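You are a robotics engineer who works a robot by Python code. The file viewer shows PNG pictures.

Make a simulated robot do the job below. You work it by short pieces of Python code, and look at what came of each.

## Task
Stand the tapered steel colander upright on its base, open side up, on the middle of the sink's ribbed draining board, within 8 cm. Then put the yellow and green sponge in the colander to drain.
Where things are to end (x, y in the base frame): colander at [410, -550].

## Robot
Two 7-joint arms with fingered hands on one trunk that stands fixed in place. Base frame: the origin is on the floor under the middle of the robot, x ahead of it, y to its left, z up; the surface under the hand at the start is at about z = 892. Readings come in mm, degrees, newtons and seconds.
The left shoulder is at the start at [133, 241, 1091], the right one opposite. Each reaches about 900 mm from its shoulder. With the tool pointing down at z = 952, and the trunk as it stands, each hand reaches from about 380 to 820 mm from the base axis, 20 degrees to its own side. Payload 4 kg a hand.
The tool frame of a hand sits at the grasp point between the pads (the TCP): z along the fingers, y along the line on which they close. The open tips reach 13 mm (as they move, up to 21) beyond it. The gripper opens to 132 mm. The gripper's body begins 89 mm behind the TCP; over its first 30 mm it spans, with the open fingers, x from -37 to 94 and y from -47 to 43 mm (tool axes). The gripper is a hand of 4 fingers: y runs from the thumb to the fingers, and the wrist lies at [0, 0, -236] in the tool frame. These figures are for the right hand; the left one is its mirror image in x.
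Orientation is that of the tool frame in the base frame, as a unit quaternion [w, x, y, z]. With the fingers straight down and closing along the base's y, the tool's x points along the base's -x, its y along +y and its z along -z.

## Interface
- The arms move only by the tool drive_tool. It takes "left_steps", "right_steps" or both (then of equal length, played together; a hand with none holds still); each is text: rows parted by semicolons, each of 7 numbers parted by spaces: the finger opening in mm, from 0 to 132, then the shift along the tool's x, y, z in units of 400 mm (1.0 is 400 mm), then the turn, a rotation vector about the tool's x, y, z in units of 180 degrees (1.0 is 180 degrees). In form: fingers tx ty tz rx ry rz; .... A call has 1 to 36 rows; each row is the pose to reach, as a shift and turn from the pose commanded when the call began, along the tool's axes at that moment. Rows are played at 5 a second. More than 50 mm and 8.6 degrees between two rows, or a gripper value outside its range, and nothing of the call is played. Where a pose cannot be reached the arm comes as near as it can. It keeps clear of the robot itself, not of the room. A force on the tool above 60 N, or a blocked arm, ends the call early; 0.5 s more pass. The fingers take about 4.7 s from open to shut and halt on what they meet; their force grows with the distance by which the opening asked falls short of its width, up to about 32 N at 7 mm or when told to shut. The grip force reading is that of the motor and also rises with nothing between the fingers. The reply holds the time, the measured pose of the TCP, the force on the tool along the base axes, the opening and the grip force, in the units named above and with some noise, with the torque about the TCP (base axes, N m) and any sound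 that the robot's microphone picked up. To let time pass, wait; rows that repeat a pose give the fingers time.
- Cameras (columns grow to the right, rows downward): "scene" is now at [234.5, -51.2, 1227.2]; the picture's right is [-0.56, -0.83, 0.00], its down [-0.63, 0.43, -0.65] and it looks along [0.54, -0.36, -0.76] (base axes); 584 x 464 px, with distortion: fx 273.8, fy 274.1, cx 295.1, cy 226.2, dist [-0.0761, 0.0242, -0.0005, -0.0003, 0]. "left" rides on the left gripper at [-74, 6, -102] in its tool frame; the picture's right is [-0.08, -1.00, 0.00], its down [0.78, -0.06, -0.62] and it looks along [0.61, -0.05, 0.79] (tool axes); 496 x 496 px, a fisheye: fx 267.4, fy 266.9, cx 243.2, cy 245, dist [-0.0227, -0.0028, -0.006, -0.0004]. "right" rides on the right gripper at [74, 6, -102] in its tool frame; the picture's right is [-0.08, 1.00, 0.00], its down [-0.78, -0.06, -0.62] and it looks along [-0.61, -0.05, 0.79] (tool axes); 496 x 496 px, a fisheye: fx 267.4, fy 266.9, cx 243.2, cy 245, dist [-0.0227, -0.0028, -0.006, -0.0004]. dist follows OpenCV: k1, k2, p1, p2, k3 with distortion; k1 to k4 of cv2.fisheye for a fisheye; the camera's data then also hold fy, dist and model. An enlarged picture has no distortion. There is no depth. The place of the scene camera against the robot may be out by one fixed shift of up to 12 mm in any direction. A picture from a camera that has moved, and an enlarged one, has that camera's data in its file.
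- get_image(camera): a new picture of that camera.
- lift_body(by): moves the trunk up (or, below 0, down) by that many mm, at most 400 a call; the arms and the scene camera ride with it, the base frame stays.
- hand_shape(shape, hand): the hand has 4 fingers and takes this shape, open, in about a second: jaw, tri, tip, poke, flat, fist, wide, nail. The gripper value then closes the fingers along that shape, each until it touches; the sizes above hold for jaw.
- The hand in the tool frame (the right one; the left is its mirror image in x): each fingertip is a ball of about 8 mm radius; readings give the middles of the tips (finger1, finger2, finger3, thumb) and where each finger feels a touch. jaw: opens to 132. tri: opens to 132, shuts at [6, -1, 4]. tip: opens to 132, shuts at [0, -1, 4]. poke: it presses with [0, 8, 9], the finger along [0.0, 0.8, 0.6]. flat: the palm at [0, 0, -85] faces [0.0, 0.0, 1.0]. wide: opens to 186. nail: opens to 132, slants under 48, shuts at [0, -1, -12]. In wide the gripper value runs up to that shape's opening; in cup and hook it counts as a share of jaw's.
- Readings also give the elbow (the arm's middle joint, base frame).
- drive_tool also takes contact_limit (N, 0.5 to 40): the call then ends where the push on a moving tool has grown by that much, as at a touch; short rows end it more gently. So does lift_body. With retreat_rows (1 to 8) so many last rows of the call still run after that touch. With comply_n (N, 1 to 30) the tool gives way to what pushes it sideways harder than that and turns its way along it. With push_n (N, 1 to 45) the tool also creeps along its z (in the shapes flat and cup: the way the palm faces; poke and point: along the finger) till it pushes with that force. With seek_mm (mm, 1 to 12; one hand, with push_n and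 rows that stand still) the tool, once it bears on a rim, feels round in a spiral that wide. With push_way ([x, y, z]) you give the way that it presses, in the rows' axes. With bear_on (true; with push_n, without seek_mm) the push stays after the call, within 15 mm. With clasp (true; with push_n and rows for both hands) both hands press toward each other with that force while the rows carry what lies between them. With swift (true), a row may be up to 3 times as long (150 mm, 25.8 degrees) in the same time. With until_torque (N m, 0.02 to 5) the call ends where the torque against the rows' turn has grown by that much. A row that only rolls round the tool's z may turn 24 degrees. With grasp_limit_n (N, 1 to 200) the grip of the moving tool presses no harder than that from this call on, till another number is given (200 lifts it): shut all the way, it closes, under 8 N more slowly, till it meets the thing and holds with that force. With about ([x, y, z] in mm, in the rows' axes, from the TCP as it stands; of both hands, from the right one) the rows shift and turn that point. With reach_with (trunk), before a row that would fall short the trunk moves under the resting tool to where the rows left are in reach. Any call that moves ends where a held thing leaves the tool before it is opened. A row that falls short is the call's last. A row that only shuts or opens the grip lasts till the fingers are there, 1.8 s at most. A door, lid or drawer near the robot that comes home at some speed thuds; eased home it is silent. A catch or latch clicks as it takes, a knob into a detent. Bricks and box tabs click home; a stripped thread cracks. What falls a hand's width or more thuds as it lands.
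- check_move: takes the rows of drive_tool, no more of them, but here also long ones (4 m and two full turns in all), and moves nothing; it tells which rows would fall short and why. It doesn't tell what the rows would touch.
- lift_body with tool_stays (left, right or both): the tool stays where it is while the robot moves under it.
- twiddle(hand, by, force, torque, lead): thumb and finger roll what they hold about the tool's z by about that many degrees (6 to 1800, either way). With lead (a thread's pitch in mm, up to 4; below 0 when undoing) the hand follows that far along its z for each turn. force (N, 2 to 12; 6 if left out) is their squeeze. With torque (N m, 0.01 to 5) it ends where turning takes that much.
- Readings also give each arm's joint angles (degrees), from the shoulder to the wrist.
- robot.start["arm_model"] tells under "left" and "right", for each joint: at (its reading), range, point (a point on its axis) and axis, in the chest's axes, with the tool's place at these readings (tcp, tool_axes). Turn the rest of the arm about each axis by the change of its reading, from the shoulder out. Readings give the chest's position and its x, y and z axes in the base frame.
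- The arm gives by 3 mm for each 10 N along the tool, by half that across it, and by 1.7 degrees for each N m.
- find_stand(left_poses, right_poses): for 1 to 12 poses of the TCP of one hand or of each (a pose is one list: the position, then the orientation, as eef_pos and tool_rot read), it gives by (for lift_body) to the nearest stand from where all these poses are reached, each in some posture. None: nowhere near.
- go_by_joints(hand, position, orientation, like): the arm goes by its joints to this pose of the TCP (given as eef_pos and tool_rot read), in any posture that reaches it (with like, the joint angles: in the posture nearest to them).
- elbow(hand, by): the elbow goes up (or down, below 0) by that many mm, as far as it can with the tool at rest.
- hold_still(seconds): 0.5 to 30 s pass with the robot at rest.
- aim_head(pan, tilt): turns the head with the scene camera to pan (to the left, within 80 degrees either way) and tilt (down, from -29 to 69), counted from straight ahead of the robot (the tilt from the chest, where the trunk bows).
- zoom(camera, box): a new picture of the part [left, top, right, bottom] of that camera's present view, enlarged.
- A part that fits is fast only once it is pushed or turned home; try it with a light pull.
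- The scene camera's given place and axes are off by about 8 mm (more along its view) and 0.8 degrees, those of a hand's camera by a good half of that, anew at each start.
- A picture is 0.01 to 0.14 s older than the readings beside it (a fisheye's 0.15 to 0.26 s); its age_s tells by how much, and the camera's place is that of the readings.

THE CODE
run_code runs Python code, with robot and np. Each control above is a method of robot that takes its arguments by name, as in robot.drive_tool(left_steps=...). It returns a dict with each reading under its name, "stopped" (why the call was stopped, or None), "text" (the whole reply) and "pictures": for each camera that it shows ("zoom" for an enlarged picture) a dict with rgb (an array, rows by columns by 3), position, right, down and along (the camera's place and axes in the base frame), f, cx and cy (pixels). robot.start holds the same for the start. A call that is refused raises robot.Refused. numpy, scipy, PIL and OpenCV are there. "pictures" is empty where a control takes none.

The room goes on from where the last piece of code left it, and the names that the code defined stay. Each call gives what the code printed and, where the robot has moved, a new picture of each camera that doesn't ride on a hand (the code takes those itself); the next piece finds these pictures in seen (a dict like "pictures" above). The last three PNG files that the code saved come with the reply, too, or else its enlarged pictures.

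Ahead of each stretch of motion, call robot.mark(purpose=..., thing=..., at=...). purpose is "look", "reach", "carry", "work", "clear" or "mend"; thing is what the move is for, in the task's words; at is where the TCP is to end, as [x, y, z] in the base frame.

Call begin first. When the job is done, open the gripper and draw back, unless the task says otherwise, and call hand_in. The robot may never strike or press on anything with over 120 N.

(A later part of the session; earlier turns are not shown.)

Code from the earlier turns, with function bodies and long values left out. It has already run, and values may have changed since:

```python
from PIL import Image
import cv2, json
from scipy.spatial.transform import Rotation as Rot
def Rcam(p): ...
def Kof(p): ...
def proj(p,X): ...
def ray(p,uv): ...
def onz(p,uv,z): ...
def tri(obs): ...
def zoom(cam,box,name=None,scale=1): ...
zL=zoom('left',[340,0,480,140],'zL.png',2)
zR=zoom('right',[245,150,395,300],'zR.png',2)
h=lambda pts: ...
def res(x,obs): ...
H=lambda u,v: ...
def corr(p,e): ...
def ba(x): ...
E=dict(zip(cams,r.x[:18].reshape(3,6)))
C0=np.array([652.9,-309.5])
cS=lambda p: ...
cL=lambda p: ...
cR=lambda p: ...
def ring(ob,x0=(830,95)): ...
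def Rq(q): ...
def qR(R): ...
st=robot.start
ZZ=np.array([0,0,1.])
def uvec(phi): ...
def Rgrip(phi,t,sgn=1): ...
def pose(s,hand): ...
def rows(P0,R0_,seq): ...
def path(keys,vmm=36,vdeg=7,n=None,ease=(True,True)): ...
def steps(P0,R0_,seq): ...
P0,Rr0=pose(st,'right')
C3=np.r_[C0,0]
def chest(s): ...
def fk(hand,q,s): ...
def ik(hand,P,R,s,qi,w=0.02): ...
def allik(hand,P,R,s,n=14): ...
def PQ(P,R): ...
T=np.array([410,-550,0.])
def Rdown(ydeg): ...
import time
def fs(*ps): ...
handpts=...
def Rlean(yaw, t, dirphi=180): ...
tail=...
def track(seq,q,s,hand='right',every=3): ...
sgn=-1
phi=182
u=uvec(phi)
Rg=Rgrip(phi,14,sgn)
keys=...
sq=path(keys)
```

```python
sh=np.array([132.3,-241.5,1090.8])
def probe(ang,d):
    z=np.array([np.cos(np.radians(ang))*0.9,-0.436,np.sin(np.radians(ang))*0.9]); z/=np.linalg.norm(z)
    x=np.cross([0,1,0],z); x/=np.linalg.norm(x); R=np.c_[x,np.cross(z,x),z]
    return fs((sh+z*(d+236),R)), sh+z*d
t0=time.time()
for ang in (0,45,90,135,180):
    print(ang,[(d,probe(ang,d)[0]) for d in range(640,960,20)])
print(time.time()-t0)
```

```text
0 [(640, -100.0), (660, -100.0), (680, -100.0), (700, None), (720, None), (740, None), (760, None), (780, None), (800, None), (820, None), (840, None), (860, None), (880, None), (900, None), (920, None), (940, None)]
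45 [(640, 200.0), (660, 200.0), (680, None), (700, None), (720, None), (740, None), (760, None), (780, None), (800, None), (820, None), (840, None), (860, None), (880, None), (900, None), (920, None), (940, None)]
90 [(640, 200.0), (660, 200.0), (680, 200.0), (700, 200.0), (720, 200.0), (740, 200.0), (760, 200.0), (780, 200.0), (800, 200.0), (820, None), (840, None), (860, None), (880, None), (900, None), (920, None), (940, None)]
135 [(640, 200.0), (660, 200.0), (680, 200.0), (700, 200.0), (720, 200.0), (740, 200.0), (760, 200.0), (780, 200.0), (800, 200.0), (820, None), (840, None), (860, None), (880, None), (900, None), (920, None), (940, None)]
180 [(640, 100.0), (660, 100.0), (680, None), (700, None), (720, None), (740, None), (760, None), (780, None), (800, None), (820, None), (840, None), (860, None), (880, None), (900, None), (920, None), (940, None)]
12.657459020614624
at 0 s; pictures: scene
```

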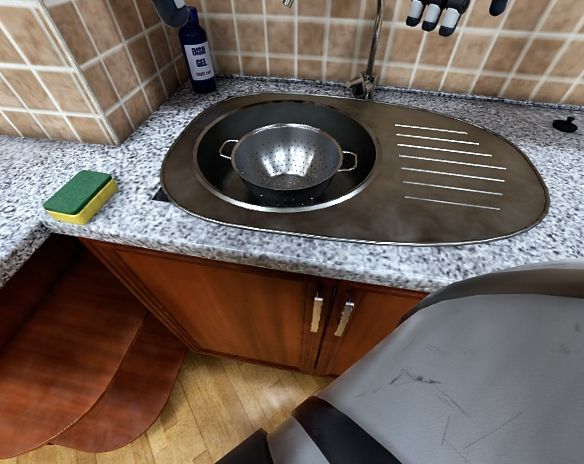

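```python
def mkst(x,z,pitch):
    R=Rot.from_rotvec([0,np.radians(pitch),0]).as_matrix(); return {'chest position':[x,0,z],'chest axes':R.T}
s2=mkst(22,1297,3.5)
for sgn,j7 in ((-1,-120),(1,60)):
  for ph2 in (170,185):
    phi=175; u=uvec(phi); Rg=Rgrip(phi,14,sgn)
    keys=[(132,np.array([525,-305,1050.]),Rgrip(phi,5,sgn)),(44,C3+u*130+ZZ*930,Rg),(44,C3+u*98+ZZ*818,Rg),(0,C3+u*110+ZZ*900,Rgrip(phi,36,sgn)),(0,C3+u*125+ZZ*990,Rgrip(phi,36,sgn)),(0,np.array([530,-390,990])+uvec(ph2)*98,Rgrip(ph2,36,sgn)),(0,T+ZZ*990+uvec(ph2)*98,Rgrip(ph2,36,sgn)),(0,T+ZZ*955+uvec(ph2)*98,Rgrip(ph2,36,sgn))]
    print(sgn,ph2); track(path(keys),np.array([110,50,50,105,-70,-80,j7],float),s2)
```

```text
-1 170
0 [ 524.6 -303.9 1038.4] [ 116.2   51.2   55.3  102.   -83.9  -67.5 -128.6] 0.0 elb [ 265.2 -492.8 1370.2] wr [ 500.6 -301.8 1273.5]
3 [ 523.4 -298.3  945.2] [ 106.8   50.6   51.2  105.4 -102.2  -54.1 -116.1] 0.0 elb [ 276.3 -491.3 1331.5] wr [ 471.1 -293.7 1175.7]
6 [ 550.5 -300.5  829.6] [  91.5   42.    50.4   89.2 -108.2  -41.8 -114.8] 0.0 elb [ 311.9 -453.4 1267. ] wr [ 493.5 -295.5 1058.9]
9 [ 548.6 -300.4  864.5] [  90.    50.4   54.8  103.8 -139.4  -46.4  -92.9] 0.0 elb [ 278.3 -489.8 1263.7] wr [ 435.7 -290.5 1071.9]
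12 [ 534.  -298.8  977.2] [ 100.4   60.3   58.   121.  -141.   -57.5  -93.3] 0.0 elb [ 235.1 -526.4 1302.7] wr [ 395.6 -286.7 1168.4]
15 [ 470.2 -339.6  990. ] [ 102.6   73.5   56.   132.6 -144.4  -61.7  -94.3] 0.0 elb [ 164.6 -563.2 1298.2] wr [ 332.7 -319.6 1181.2]
18 [ 386.3 -429.1  990. ] [ 101.3  101.3   57.1  139.2 -144.3  -55.5 -114.3] 0.0 elb [   2.3 -582.7 1273.6] wr [ 249.5 -404.9 1181.2]
21 [ 319.8 -523.4  990. ] [  91.8  121.3   66.8  133.9 -129.5  -40.8 -141.8] 0.0 elb [-112.5 -549.1 1288.3] wr [ 183.  -499.2 1181.2]
24 [ 313.5 -533.   955. ] [  93.7  120.4   59.2  130.  -134.9  -35.9 -140.5] 0.0 elb [-109.2 -550.4 1279.6] wr [ 176.7 -508.8 1146.2]
-1 185
0 [ 524.6 -303.9 1038.2] [ 116.2   51.2   55.3  102.   -84.   -67.4 -128.5] 0.0 elb [ 265.2 -492.9 1370.1] wr [ 500.5 -301.7 1273.3]
3 [ 523.4 -298.3  942.9] [ 106.5   50.5   51.1  105.4 -102.8  -53.8 -115.7] 0.0 elb [ 276.6 -491.1 1330.4] wr [ 470.3 -293.6 1173.2]
6 [ 551.9 -300.7  826.2] [  91.1   41.7   50.4   88.5 -108.   -41.5 -115.1] 0.0 elb [ 312.9 -451.8 1264.8] wr [ 494.9 -295.6 1055.6]
9 [ 547.6 -300.3  871.3] [  90.2   51.4   55.1  105.5 -141.7  -47.4  -91.5] 0.0 elb [ 274.4 -493.6 1264.8] wr [ 429.8 -290.  1076. ]
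12 [ 532.1 -298.7  984.6] [ 101.4   60.8   58.   121.9 -140.1  -58.1  -93.8] 0.0 elb [ 232.4 -528.1 1305.8] wr [ 393.6 -286.6 1175.7]
15 [ 470.  -354.7  990. ] [ 104.9   80.    54.4  130.5 -140.5  -51.7 -111.1] 0.0 elb [ 127.6 -574.9 1294.9] wr [ 331.1 -358.3 1181.2]
18 [ 389.6 -452.5  990. ] [ 101.5  107.5   60.3  131.6 -125.7  -42.9 -147.9] 0.0 elb [ -33.1 -576.5 1270. ] wr [ 251.2 -464.5 1181.2]
21 [ 319.5 -548.5  990. ] [  42.   119.    96.9  123.5  -98.1   -8.6 -172. ] 0.2 elb [ -42.5 -556.  1407.6] wr [ 181.1 -560.4 1181.2]
24 [ 312.4 -558.5  955. ] [  40.3  115.3   92.9  119.6 -111.4   -3.7 -161.1] 0.0 elb [ -28.1 -564.5 1392. ] wr [ 174.  -570.6 1146.2]
1 170
0 [ 524.6 -303.9 1038.4] [116.2  51.2  55.3 102.  -83.9 -67.5  51.4] 0.0 elb [ 265.2 -492.8 1370.2] wr [ 500.6 -301.8 1273.5]
3 [ 523.4 -298.3  945.2] [ 106.8   50.6   51.2  105.4 -102.2  -54.1   63.9] 0.0 elb [ 276.3 -491.3 1331.5] wr [ 471.1 -293.7 1175.7]
6 [ 550.5 -300.5  829.6] [  91.5   42.    50.4   89.2 -108.2  -41.8   65.2] 0.0 elb [ 311.9 -453.4 1267. ] wr [ 493.5 -295.5 1058.9]
9 [ 548.6 -300.4  864.5] [  90.    50.4   54.8  103.8 -139.4  -46.4   87.1] 0.0 elb [ 278.3 -489.8 1263.7] wr [ 435.7 -290.5 1071.9]
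12 [ 534.  -298.8  977.2] [ 100.4   60.3   58.   121.  -141.   -57.5   86.7] 0.0 elb [ 235.1 -526.4 1302.7] wr [ 395.6 -286.7 1168.4]
15 [ 470.2 -339.6  990. ] [ 102.6   73.5   56.   132.6 -144.4  -61.7   85.7] 0.0 elb [ 164.6 -563.2 1298.2] wr [ 332.7 -319.6 1181.2]
18 [ 386.3 -429.1  990. ] [ 101.3  101.3   57.1  139.2 -144.3  -55.5   65.7] 0.0 elb [   2.3 -582.7 1273.6] wr [ 249.5 -404.9 1181.2]
21 [ 319.8 -523.4  990. ] [  91.8  121.3   66.8  133.9 -129.5  -40.8   38.2] 0.0 elb [-112.5 -549.1 1288.3] wr [ 183.  -499.2 1181.2]
24 [ 313.5 -533.   955. ] [  93.7  120.4   59.2  130.  -134.9  -35.9   39.5] 0.0 elb [-109.2 -550.4 1279.6] wr [ 176.7 -508.8 1146.2]
1 185
0 [ 524.6 -303.9 1038.2] [116.2  51.2  55.3 102.  -84.  -67.4  51.5] 0.0 elb [ 265.2 -492.9 1370.1] wr [ 500.5 -301.7 1273.3]
3 [ 523.4 -298.3  942.9] [ 106.5   50.5   51.1  105.4 -102.8  -53.8   64.3] 0.0 elb [ 276.6 -491.1 1330.4] wr [ 470.3 -293.6 1173.2]
6 [ 551.9 -300.7  826.2] [  91.1   41.7   50.4   88.5 -108.   -41.5   64.9] 0.0 elb [ 312.9 -451.8 1264.8] wr [ 494.9 -295.6 1055.6]
9 [ 547.6 -300.3  871.3] [  90.2   51.4   55.1  105.5 -141.7  -47.4   88.5] 0.0 elb [ 274.4 -493.6 1264.8] wr [ 429.8 -290.  1076. ]
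12 [ 532.1 -298.7  984.6] [ 101.4   60.8   58.   121.9 -140.1  -58.1   86.2] 0.0 elb [ 232.4 -528.1 1305.8] wr [ 393.6 -286.6 1175.7]
15 [ 470.  -354.7  990. ] [ 104.9   80.    54.4  130.5 -140.5  -51.7   68.9] 0.0 elb [ 127.6 -574.9 1294.9] wr [ 331.1 -358.3 1181.2]
18 [ 389.6 -452.5  990. ] [ 101.5  107.5   60.3  131.6 -125.7  -42.9   32.1] 0.0 elb [ -33.1 -576.5 1270. ] wr [ 251.2 -464.5 1181.2]
21 [ 319.5 -548.5  990. ] [  95.4  123.1   67.5  123.5 -100.3  -37.4   -4. ] 0.0 elb [-121.4 -544.  1278.5] wr [ 181.1 -560.6 1181.2]
24 [ 312.4 -558.5  955. ] [  96.2  122.    61.   119.6 -100.8  -31.9   -7.1] 0.0 elb [-116.6 -546.3 1273.6] wr [ 174.  -570.6 1146.2]
at 0 s; pictures: none, as the robot has not moved
```

```python
robot.mark(purpose='reach',thing='colander',at=[555,-303,818])
s=robot.lift_body(by=220,tool_stays='both')
print(s['text'])
```

```text
clock: 3.8
left_eef_pos: [458.5, -24.8, 1178.9]
left_tool_rot: [0.0, 0.0, 1.0, 0.0]
left_ft_force: [0.6, 0.5, 0.1]
left_torque: [0.01, 0.0, -0.02]
left_gripper_width: 131.8
left_grip_force: 0.0
left_shape: jaw
left_fingertips: [[-24.0, 74.5, 5.0], [-0.1, 74.1, 5.1], [23.3, 74.0, 4.8], [-0.8, -75.3, 4.1]]
left_joint angles: [120.3, 9.2, 69.7, 93.2, 120.0, 75.5, -15.3]
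left_elbow: [347.9, 268.0, 1480.8]
right_eef_pos: [449.3, -453.3, 1141.7]
right_tool_rot: [-0.001, 0.0, 1.0, 0.0]
right_ft_force: [-0.6, -0.2, 0.0]
right_torque: [-0.02, 0.01, -0.01]
right_gripper_width: 131.6
right_grip_force: 0.1
right_shape: jaw
right_fingertips: [[22.7, 74.1, 5.4], [0.4, 74.2, 4.2], [-23.8, 74.2, 5.0], [0.1, -75.0, 3.9]]
right_joint angles: [133.5, -8.5, -48.5, 103.9, 47.4, -56.1, -155.2]
right_elbow: [314.0, -213.1, 1533.4]
trunk travel left (down, up): [-328.0, 23.0]
chest position: [30.2, -0.4, 1317.1]
chest axes: [[1.0, 0.0, -0.0003], [0.0, 1.0, 0.0], [0.0003, 0.0, 1.0]]
head pan, tilt: [-34.0, 49.8]
at 4 s; pictures: scene
```

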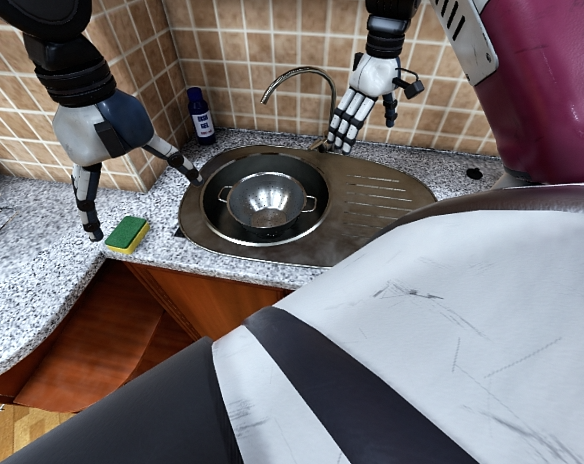

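```python
P1,R1=pose(s,'right'); q1=np.array(s['right_joint angles'])
print({k:v for k,v in seen['scene'].items() if k!='rgb'})
for sgn in (1,-1):
  for ph2 in (172,185):
    phi=175; u=uvec(phi); Rg=Rgrip(phi,14,sgn)
    keys=[(80,np.array([500,-340,1040.]),Rlean(90+0.65*((phi-180 if sgn>0 else phi)-90),7)),(44,C3+u*130+ZZ*930,Rg),(44,C3+u*98+ZZ*818,Rg),(0,C3+u*110+ZZ*900,Rgrip(phi,36,sgn)),(0,C3+u*125+ZZ*990,Rgrip(phi,36,sgn)),(0,np.array([530,-390,990])+uvec(ph2)*98,Rgrip(ph2,36,sgn)),(0,T+ZZ*990+uvec(ph2)*98,Rgrip(ph2,36,sgn)),(0,T+ZZ*955+uvec(ph2)*98,Rgrip(ph2,36,sgn))]
    c=robot.check_move(right_steps=rows(P1,R1,keys)); print(sgn,ph2,c['text'].split('\n')[0])
for zz in (980,1020,1060):
  for like in ([116,51,55,102,-84,-67,51],[130,42,35,102,-70,-57,45],[95,55,80,102,-100,-80,55]):
    Pg=C3+u*135+ZZ*zz
    qg,e=ik('right',Pg,Rgrip(phi,8,1),s,np.array(like,float))
    dev=0;zmin=1e9;hz=1e9
    for a in np.linspace(0,1,21):
        p,r_,pts=fk('right',q1+(qg-q1)*a,s)
        d=(Pg-P1)/np.linalg.norm(Pg-P1); dev=max(dev,np.linalg.norm(np.cross(p-P1,d))); zmin=min(zmin,p[2]); hz=min(hz,(p+handpts@r_.T)[:,2].min())
    print(Pg,qg,round(e,1),'dev',round(dev),'dip',round(Pg[2]-zmin),'handz',round(hz),'elb',pts[3])
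```

```text
{'position': array([ 116.1,  -51.2, 1455.3]), 'right': array([-0.6, -0.8, -0. ]), 'down': array([-0.6,  0.4, -0.6]), 'along': array([ 0.5, -0.4, -0.8]), 'f': 273.8, 'cx': 295.1, 'cy': 226.2, 'fy': 274.1, 'dist': array([-0.1,  0. , -0. , -0. ,  0. ]), 'model': 'radial', 'age_s': 0.021}
1 172 every row is in reach
1 185 every row is in reach
-1 172 every row is in reach
-1 185 every row is in reach
[ 518.4 -297.7  980. ] [105.9  50.3  50.7 105.  -94.3 -57.2  59.3] 0.0 dev 196 dip 39 handz 889 elb [ 284.  -490.4 1363.5]
[ 518.4 -297.7  980. ] [118.2  40.1  30.6 105.  -84.1 -42.9  59.1] 0.0 dev 152 dip 23 handz 917 elb [ 302.8 -450.8 1422.7]
[ 518.4 -297.7  980. ] [  86.6   56.    77.1  105.  -103.   -70.9   57. ] 0.0 dev 250 dip 52 handz 872 elb [ 266.  -509.5 1297.5]
[ 518.4 -297.7 1020. ] [110.6  51.6  51.8 106.7 -90.8 -61.3  57.7] 0.0 dev 199 dip 51 handz 914 elb [ 273.9 -495.7 1380.9]
[ 518.4 -297.7 1020. ] [123.6  41.4  31.1 106.7 -80.1 -46.8  56.3] 0.0 dev 152 dip 34 handz 941 elb [ 287.8 -456.7 1443.6]
[ 518.4 -297.7 1020. ] [ 90.5  57.1  78.8 106.7 -99.6 -75.1  56.4] 0.0 dev 255 dip 64 handz 898 elb [ 261.9 -513.4 1312.9]
[ 518.4 -297.7 1060. ] [115.   52.6  53.2 107.6 -87.2 -65.5  56.1] 0.0 dev 202 dip 64 handz 937 elb [ 264.5 -499.3 1396.7]
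[ 518.4 -297.7 1060. ] [128.6  42.5  32.  107.6 -76.2 -51.1  53.7] 0.0 dev 152 dip 47 handz 964 elb [ 272.6 -461.7 1461.4]
[ 518.4 -297.7 1060. ] [ 94.3  57.7  80.7 107.6 -96.2 -79.3  55.7] 0.0 dev 258 dip 77 handz 923 elb [ 258.9 -515.5 1327.6]
at 4 s; pictures: scene
```

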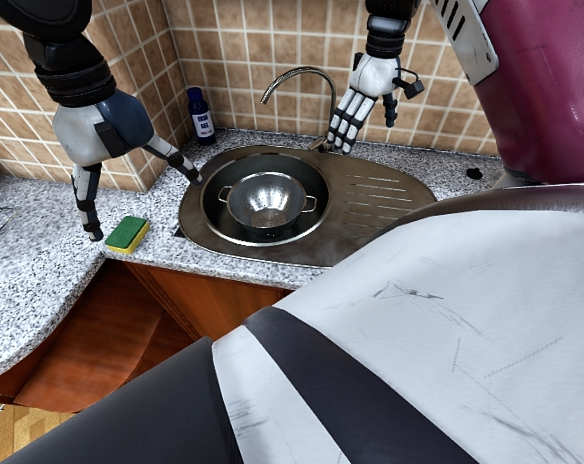

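```python
def brief(s,hand='right'):
    print('stopped:',s['stopped'],'| clock',s['clock'])
    for k in ('eef_pos','tool_rot','ft_force','torque','gripper_width','grip_force','fingertips','joint angles','elbow'): print(' ',k,s[hand+'_'+k])
    for k,v in s.items():
        if k not in robot.start and k not in('pictures','text'): print(' ',k,v)
    print('  chest',s['chest position'])
phi=175; u=uvec(phi); Rg=Rgrip(phi,14,1)
Ppre=C3+u*121+ZZ*908
keys=[(132,P1,R1),(75,np.array([503,-330,1020.]),Rlean(90-0.68*95,9,phi)),(46,Ppre,Rg)]
sq=path(keys,vmm=30,vdeg=7)
n=len(sq); sq=[(max(46,132-86*(i+1)/(n-1)),P,R) for i,(g,P,R) in enumerate(sq)]
print(steps(P1,R1,sq))
rw=rows(P1,R1,sq); c=robot.check_move(right_steps=rw); print(c['text'])
if c['text'].startswith('every'):
    robot.mark(purpose='reach',thing='colander',at=[float(v) for v in C3+u*96+ZZ*820])
    s=robot.drive_tool(right_steps=rw); brief(s)
    Rp=robot.get_image(camera='right')['pictures']['right']
    def circ(c,r,z,n=120): a=np.linspace(0,2*np.pi,n); return np.c_[c[0]+r*np.cos(a),c[1]+r*np.sin(a),np.full(n,z)]
    def overlay(p,cam,sets,name,sc=2):
        im=cv2.resize(np.ascontiguousarray(p['rgb']),None,fx=sc,fy=sc,interpolation=cv2.INTER_CUBIC)
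        for X_,col in sets:
            for uv in proj(corr(p,E[cam]),X_):
                if np.all(np.abs(uv)<5000): cv2.circle(im,tuple(int(round(v)) for v in (uv+0.5)*sc-0.5),1,col,-1)
        Image.fromarray(im).save(name)
    overlay(Rp,'right',[(circ(C0,120,870),(255,0,0)),(circ(C0,183,890),(0,255,0))],'Rp.png')
```

```text
(16, np.float64(28.7), np.float64(6.8))
every row is in reach
right fingertips at the last pose, as now bent (base frame): [[606.0, -282.0, 923.0], [604.0, -305.0, 923.0], [602.0, -328.0, 923.0], [460.0, -292.0, 887.0]]
stopped: None | clock 7.5
  eef_pos [530.5, -299.1, 908.4]
  tool_rot [0.089, 0.732, 0.67, 0.083]
  ft_force [-0.1, -0.4, -0.2]
  torque [0.02, 0.04, -0.02]
  gripper_width 45.1
  grip_force 0.0
  fingertips [[23.2, 30.4, 4.7], [0.1, 29.9, 5.2], [-23.2, 29.7, 5.3], [0.0, -31.5, 2.9]]
  joint angles [114.4, -4.8, -13.2, 102.1, 96.1, -12.8, -88.9]
  elbow [373.8, -220.3, 1430.9]
  right joints allow a turn about the tool's z of [330.0, -80.0]
  chest [30.2, -0.4, 1317.2]
at 8 s; pictures: scene, Rp.png
```

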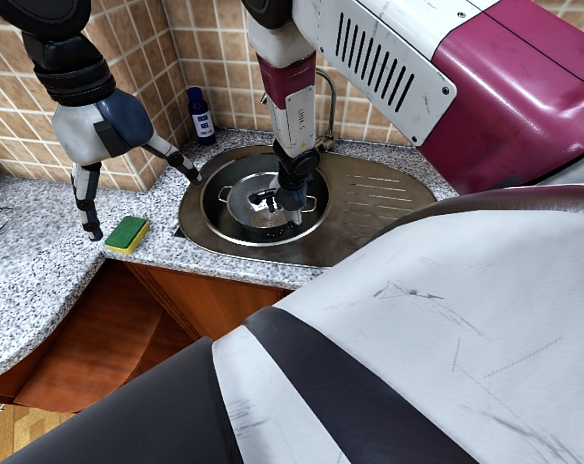

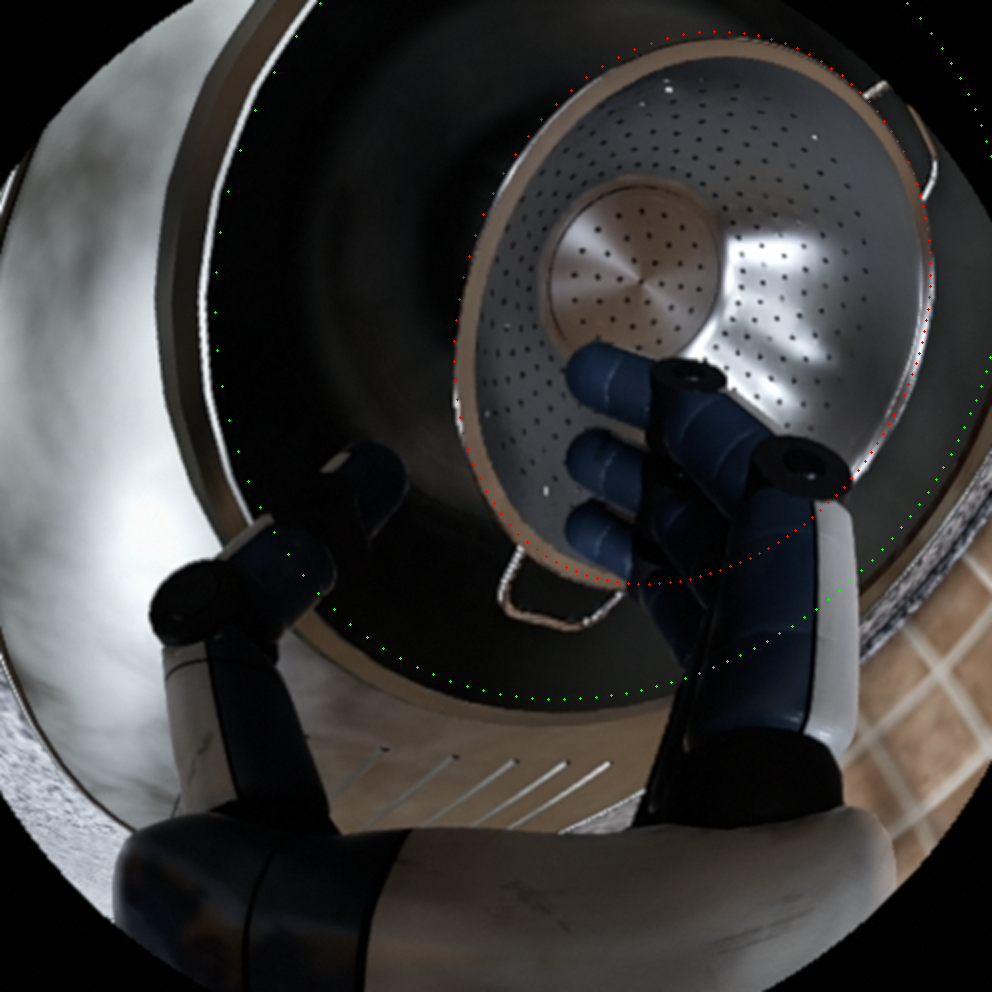

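```python
Pt,Rt=pose(s,'right')
for nm,uv,x in (('f pip',(802,464),34),('f dip',(690,374),33),('f tip',(598,374),23),('t pip',(187,603),11),('t tip',(372,476),0),('f base',(752,790),34),('f prox inner',(745,500),23),('f prox inner2',(690,720),23),('f prox back',(857,540),23),('t back',(150,610),5),('palm',(500,828),38)):
    d=Rt.T@ray(cR(Rp),H(*uv))[0]; o=Rt.T@(cR(Rp)['position']-Pt); print(nm,o+d*(x-o[0])/d[0])
print('bottom centre',tri([(cL(zL),h([(248,581)])),(cR(zR),h([(414,407)])),(cR(Rp),h([(641,283)]))]))
rings={3:([(408,240),(440,238),(470,246),(494,265),(512,292),(524,326),(527,365),(525,407)],[(339,680),(377,686),(416,685),(456,680),(497,672),(537,657),(574,637)]),
4:([(394,279),(423,283),(447,294),(467,314),(480,342),(487,375),(488,410),(484,449),(476,488)],[(324,646),(357,653),(393,656),(430,653),(467,647),(505,636),(541,620),(576,599)]),
5:([(354,323),(380,322),(402,329),(423,343),(436,362),(446,387),(451,417),(451,450),(447,484),(439,518)],[(314,611),(344,619),(376,623),(408,623),(442,619),(476,611),(509,599),(540,583)]),
6:([(342,361),(364,363),(382,372),(396,387),(407,407),(414,430),(417,457),(415,485),(410,514)],[(307,576),(334,585),(361,590),(391,593),(420,591),(451,585),(480,576),(509,563),(536,547)]),
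7:([(308,404),(326,400),(344,404),(358,414),(370,428),(378,446),(382,467),(384,489)],[(306,541),(328,551),(352,558),(377,561),(403,561),(429,558),(455,551),(481,541),(505,528),(528,512)])}
prof=[(866.7,113),(833.4,105.6),(822.9,100.9)]
for k,(a,b) in rings.items():
    x,e=ring([(cL(zL),h(a)),(cR(zR),h(b))]); print(k,x,e); prof.append(tuple(x))
for zz in (745,755):
    P=onz(cR(Rp),h([(315,250),(345,400),(340,150)]),zz); print('floor',zz,np.linalg.norm(P[:,:2]-C0,axis=1))
P=onz(cR(Rp),h([(210,300),(222,430),(255,510),(228,170)]),888); print('edge',np.linalg.norm(P[:,:2]-C0,axis=1),np.degrees(np.arctan2(P[:,1]-C0[1],P[:,0]-C0[0])))
z=zoom('right',[70,40,300,300]); im=(255*(z['rgb']/255.)**0.45).astype(np.uint8); Image.fromarray(im).resize((992,992)).save('g.png')
zS6=zoom('scene',[215,150,345,255],'zS6.png',2)
zS7=zoom('scene',[40,80,220,250],'zS7.png',2)
```

```text
f pip [ 34.   50.1 -50.8]
f dip [ 33.   42.5 -20.2]
f tip [23.  29.1  1.1]
t pip [ 11.  -51.3 -51.2]
t tip [  0.  -25.8  -0.4]
f base [ 34.   26.5 -93.5]
f prox inner [ 23.   45.5 -44.9]
f prox inner2 [ 23.   26.3 -80.7]
f prox back [ 23.   62.  -56.6]
t back [  5.  -66.  -48.5]
palm [ 38.    6.5 -95. ]
bottom centre (array([ 652.5, -310.6,  766.4]), [2.2, 0.9, 2.8])
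3 [814.   94.2] 1.3535225286506858
4 [802.6  88.3] 1.5694471676722088
5 [792.5  80.7] 1.019572290356038
6 [782.6  72.9] 1.1284112815782095
7 [775.5  63.1] 1.3501353540386063
floor 745 [166.4 172.8 164.5]
floor 755 [165.8 170.5 164.3]
edge [184.8 186.2 185.7 184.8] [159.6 170.5 179.  149.8]
at 8 s; pictures: g.png, zS6.png, zS7.png
```

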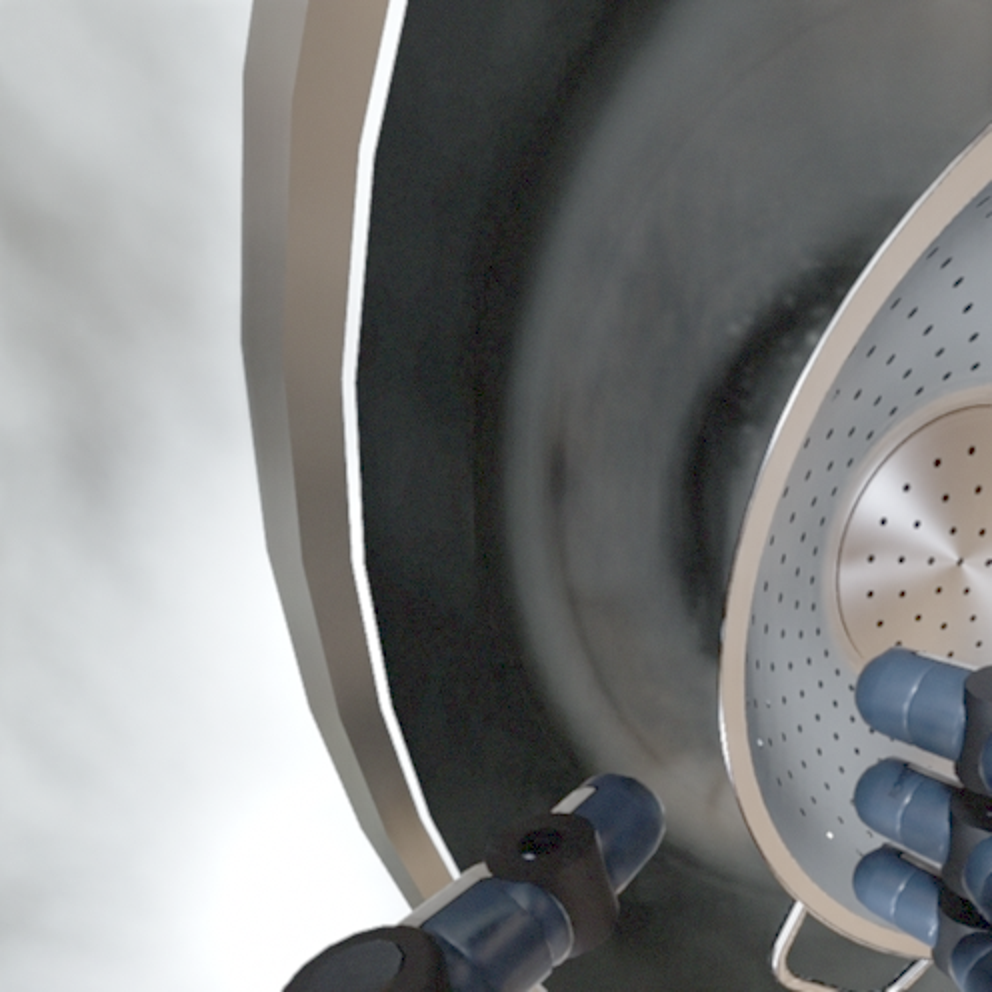

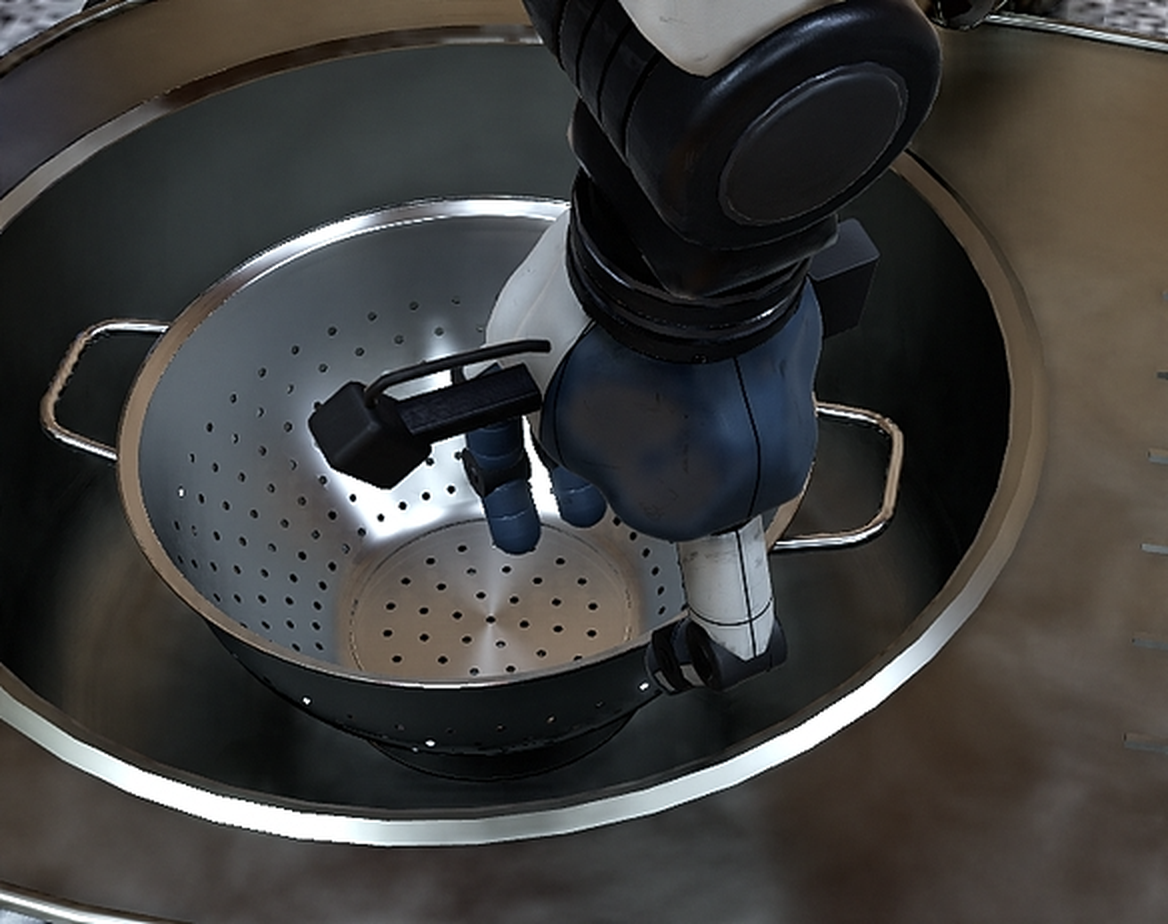

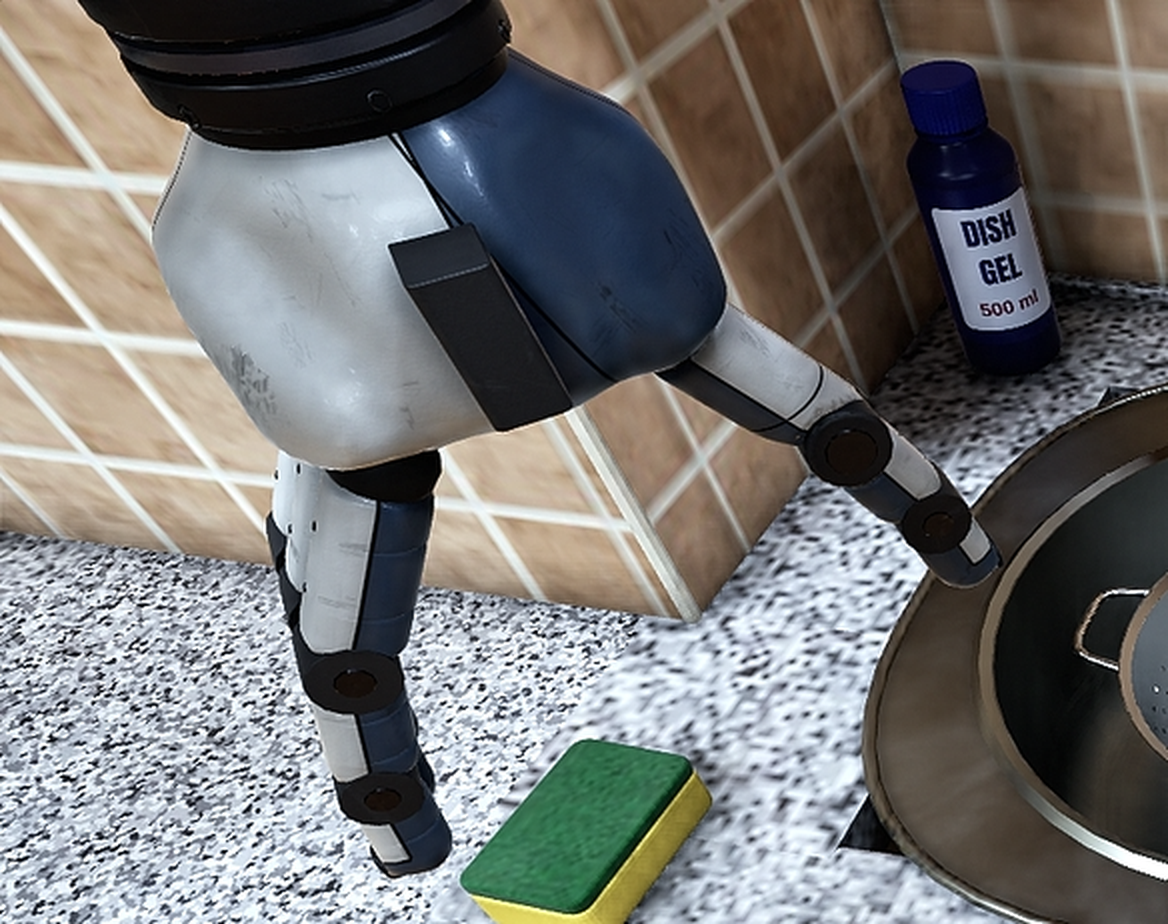

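```python
P2,R2=pose(s,'right'); q2=np.array(s['right_joint angles'])
kd=[(46,P2,R2),(46,C3+u*106+ZZ*884,Rgrip(phi,14,1)),(46,C3+u*96+ZZ*850,Rgrip(phi,14,1)),(38,C3+u*88+ZZ*820,Rgrip(phi,17,1)),(28,C3+u*83+ZZ*801,Rgrip(phi,20,1))]
sqd=path(kd,vmm=12,vdeg=3); print(steps(P2,R2,sqd))
for ph2 in (175,185):
    kc=[kd[-1],(0,C3+u*90+ZZ*860,Rgrip(phi,37,1)),(0,C3+u*110+ZZ*975,Rgrip(phi,37,1)),(0,np.array([530,-390,985])+uvec(ph2)*83,Rgrip(ph2,37,1)),(0,T+ZZ*970+uvec(ph2)*83,Rgrip(ph2,37,1)),(0,T+ZZ*940+uvec(ph2)*83,Rgrip(ph2,37,1))]
    print(robot.check_move(right_steps=rows(P2,R2,kd[1:]+kc[1:]))['text'])
qq=track(sqd,q2,s); qq=track(path(kc),qq,s)
```

```text
(12, np.float64(11.7), np.float64(1.5))
right hand would fall short: row 5 (row 5: the arm would meet the robot's body; short by 5.0 mm and 1.0 degrees; another posture of the arm reaches the last pose; with reach_with the robot looks for a place from which the rows are in reach)
right fingertips at the last pose, as now bent (base frame): [[357.0, -522.0, 955.0], [356.0, -545.0, 955.0], [354.0, -568.0, 955.0], [306.0, -540.0, 920.0]]
right hand would fall short: row 5 (row 5: the arm would meet the robot's body; short by 5.0 mm and 1.0 degrees; another posture of the arm reaches the last pose; with reach_with the robot looks for a place from which the rows are in reach)
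right fingertips at the last pose, as now bent (base frame): [[353.0, -532.0, 955.0], [355.0, -554.0, 955.0], [358.0, -577.0, 955.0], [306.0, -559.0, 920.0]]
0 [ 533.1 -299.3  905.5] [113.7  -4.7 -13.2 101.2  95.3 -12.7 -88.1] 0.0 elb [ 375.9 -220.3 1427.5] wr [ 476.2 -294.7 1134.8]
3 [ 549.2 -300.4  879.3] [108.6  -5.  -14.   94.9  90.2 -13.1 -81.6] 0.0 elb [ 384.3 -219.3 1398.1] wr [ 492.2 -295.4 1108.6]
6 [ 558.4 -301.2  845.8] [103.   -4.  -13.6  89.   91.8 -12.2 -82.6] 0.0 elb [ 391.  -224.6 1365.1] wr [ 499.8 -296.1 1074.8]
9 [ 567.2 -302.   812.5] [ 95.8  -8.8 -19.8  85.2 115.  -17.7 -98.5] 0.0 elb [ 392.1 -199.4 1322.8] wr [ 493.8 -295.6 1037. ]
11 [ 570.2 -302.3  801. ] [  92.9  -10.9  -22.9   84.   122.4  -20.3 -102.3] 0.0 elb [ 390.4 -188.3 1305.9] wr [ 489.7 -295.2 1023.1]
0 [ 569.7 -302.2  807.6] [  92.5  -14.1  -26.3   86.7  130.4  -24.4 -106.4] 0.0 elb [ 387.2 -171.  1304.4] wr [ 480.4 -294.4 1026.3]
3 [ 560.9 -301.4  880. ] [  97.9  -23.   -30.2  105.8  160.   -43.5 -127.5] 0.0 elb [ 372.7 -121.6 1335.4] wr [ 419.2 -289.  1068.8]
6 [ 539.8 -301.   976.4] [ 115.4  -23.   -26.4  120.2  151.7  -44.  -128.2] 0.0 elb [ 352.2 -120.  1429.9] wr [ 397.9 -290.5 1165.2]
9 [ 461.4 -380.9  984.8] [ 111.9  -10.3  -37.7  129.2  139.8  -64.5 -141.5] 0.0 elb [ 375.7 -198.8 1421.8] wr [ 319.5 -389.8 1173.5]
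12 [ 381.  -482.4  982.8] [ 105.9    7.8  -50.3  127.4  127.   -78.4 -150.9] 0.0 elb [ 379.4 -311.7 1390.8] wr [ 239.3 -494.8 1171.5]
15 [ 327.6 -556.9  971.2] [ 100.8   21.4  -56.1  119.   120.2  -84.5 -153.5] 0.0 elb [ 358.4 -390.1 1358.4] wr [ 185.9 -569.3 1159.9]
17 [ 327.3 -557.2  940. ] [  97.1   23.2  -51.7  116.1  123.2  -83.2 -155. ] 0.0 elb [ 356.2 -398.8 1336. ] wr [ 185.6 -569.7 1128.8]
at 8 s; pictures: scene
```

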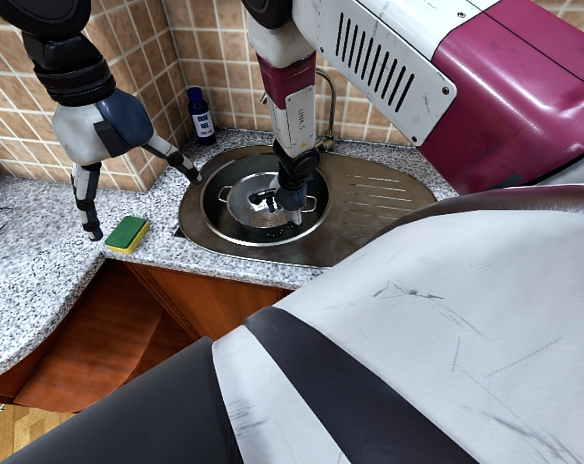

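```python
for tt in (37,45):
  for p1,p2,p3 in ((175,175,175),(180,185,185),(170,168,175),(183,190,190)):
    kc=[kd[-1],(0,C3+u*86+ZZ*840,Rgrip((phi+p1)/2,30,1)),(0,C3+u*92+ZZ*890,Rgrip(p1,37,1)),(0,C3+u*110+ZZ*975,Rgrip(p2,tt,1)),(0,np.array([530,-390,985])+uvec(p3)*83,Rgrip(p3,tt,1)),(0,T+ZZ*970+uvec(p3)*83,Rgrip(p3,tt,1)),(0,T+ZZ*940+uvec(p3)*83,Rgrip(p3,tt,1))]
    print(tt,p1,p2,p3,robot.check_move(right_steps=rows(P2,R2,kd[1:]+kc[1:]))['text'].split('\n')[0])
```

```text
37 175 175 175 every row is in reach
37 180 185 185 every row is in reach
37 170 168 175 right hand would fall short: row 6, 7 (row 6: the arm would meet the robot's body; short by 24.0 mm and 4.0 degrees; another posture of the arm reaches the last pose; with reach_with the robot looks for a place from which the rows are in reach)
37 183 190 190 every row is in reach
45 175 175 175 right hand would fall short: row 7, 8 (row 7: the arm would meet the robot's body; short by 74.0 mm and 7.0 degrees; another posture of the arm reaches the last pose; with reach_with the robot looks for a place from which the rows are in reach)
45 180 185 185 every row is in reach
45 170 168 175 right hand would fall short: row 6, 7, 8 (row 6: the arm would meet the robot's body; short by 24.0 mm and 4.0 degrees; another posture of the arm reaches the last pose; with reach_with the robot looks for a place from which the rows are in reach)
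45 183 190 190 every row is in reach
at 8 s; pictures: scene
```

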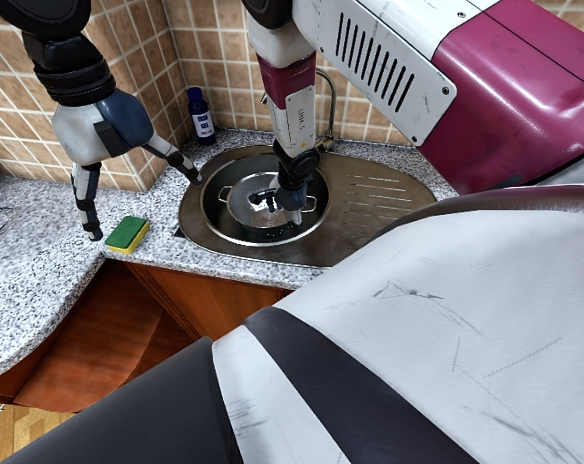

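```python
def G(ph,r_,z_,t,c=None):
    c=C3 if c is None else np.r_[c[0],c[1],0]
    return c+uvec(ph)*r_+ZZ*z_,Rgrip(ph,t,1)
kd=[(46,P2,R2),(46,*G(176.5,106,884,14)),(46,*G(178,96,850,14)),(38,*G(179.3,88,820,17)),(28,*G(180,83,801,20))]
sqd=path(kd,vmm=12,vdeg=3); print(steps(P2,R2,sqd))
rw=rows(P2,R2,sqd); c=robot.check_move(right_steps=rw); print(c['text'])
if c['text'].startswith('every'):
    robot.mark(purpose='reach',thing='colander',at=[float(v) for v in kd[-1][1]])
    s=robot.drive_tool(right_steps=rw,contact_limit=6); brief(s); print(kd[-1][1])
    Rp=robot.get_image(camera='right')['pictures']['right']
    overlay(Rp,'right',[(circ(C0,120,870),(255,0,0)),(circ(C0,53,766),(0,255,0))],'Rp.png')
```

```text
(12, np.float64(11.7), np.float64(1.6))
every row is in reach
right fingertips at the last pose, as now bent (base frame): [[601.0, -286.0, 808.0], [601.0, -309.0, 808.0], [601.0, -332.0, 808.0], [543.0, -309.0, 789.0]]
stopped: None | clock 12.8
  eef_pos [571.9, -309.5, 802.8]
  tool_rot [0.124, 0.695, 0.697, 0.124]
  ft_force [0.3, -0.4, -0.1]
  torque [0.02, 0.01, 0.01]
  gripper_width 28.7
  grip_force 0.0
  fingertips [[22.8, 21.7, 4.5], [0.0, 21.6, 4.4], [-22.6, 22.0, 5.5], [-0.6, -22.0, 2.9]]
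  joint angles [94.0, -5.9, -18.9, 83.4, 121.2, -19.2, -111.9]
  elbow [394.9, -215.2, 1311.8]
  right joints allow a turn about the tool's z of [340.0, -40.0]
  chest [29.6, 0.0, 1318.0]
[ 569.9 -309.5  801. ]
at 13 s; pictures: scene, Rp.png
```

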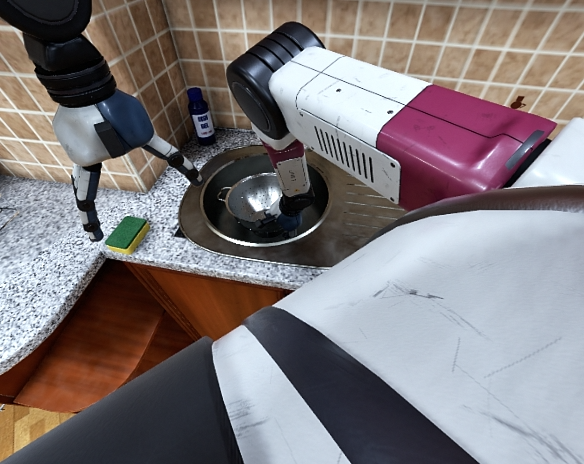

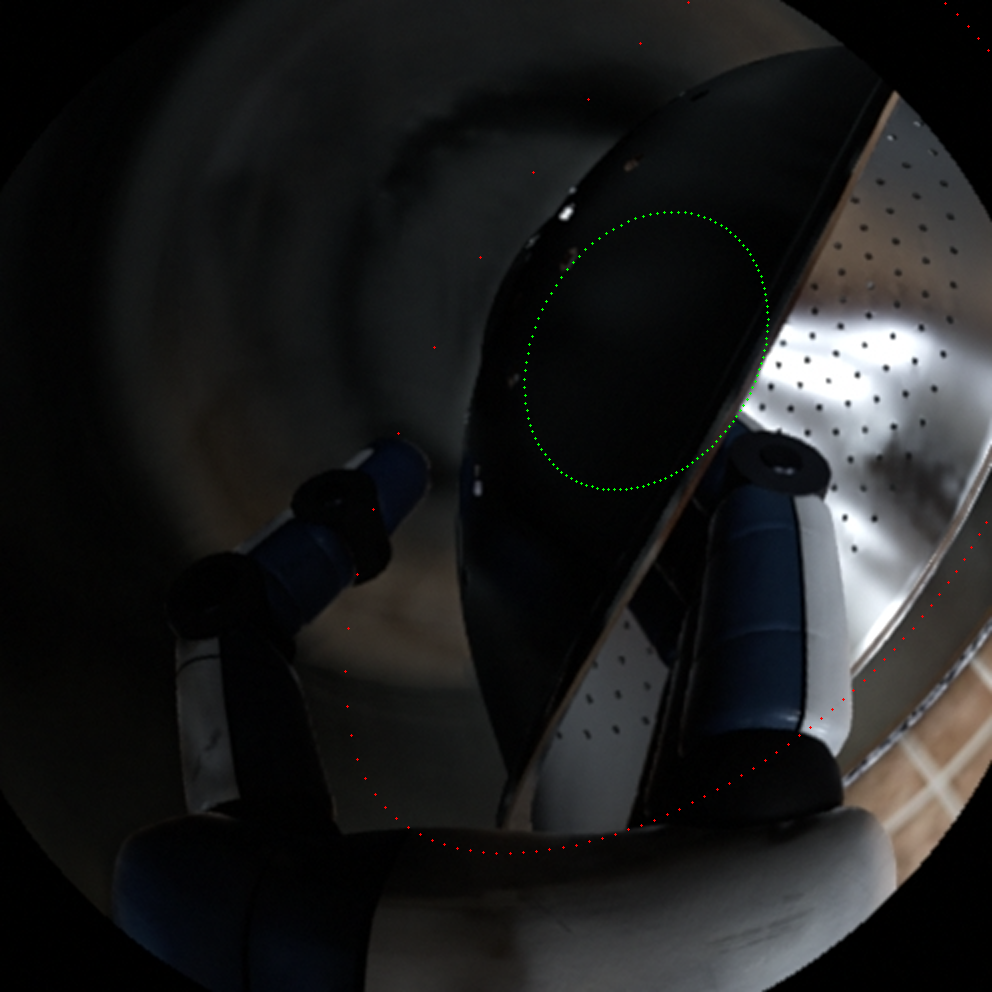

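```python
z=zoom('scene',[215,150,345,255])
overlay(z,'scene',[(circ(C0,120,870),(255,0,0)),(circ(C0,53,766),(0,255,0))],'a.png')
z=zoom('left',[340,0,480,140])
overlay(z,'left',[(circ(C0,120,870),(255,0,0)),(circ(C0,53,766),(0,255,0))],'b.png')
Rp=robot.get_image(camera='right')['pictures']['right']
print({k:v for k,v in Rp.items() if k!='rgb'})
Rq_=dict(Rp); Rq_['rgb']=(255*(Rp['rgb']/255.)**0.5).astype(np.uint8)
overlay(Rq_,'right',[(circ(C0,120,870,400),(255,0,0)),(circ(C0,185,890,400),(0,255,0))],'c.png')
```

```text
{'position': array([ 542.9, -234.4,  898.7]), 'right': array([ 0.9, -0.1,  0.3]), 'down': array([-0.3, -0.8,  0.6]), 'along': array([ 0.2, -0.6, -0.8]), 'f': 267.4, 'cx': 243.2, 'cy': 245.0, 'fy': 266.9, 'dist': array([-0., -0., -0., -0.]), 'model': 'fisheye', 'age_s': 0.194}
at 13 s; pictures: a.png, b.png, c.png
```

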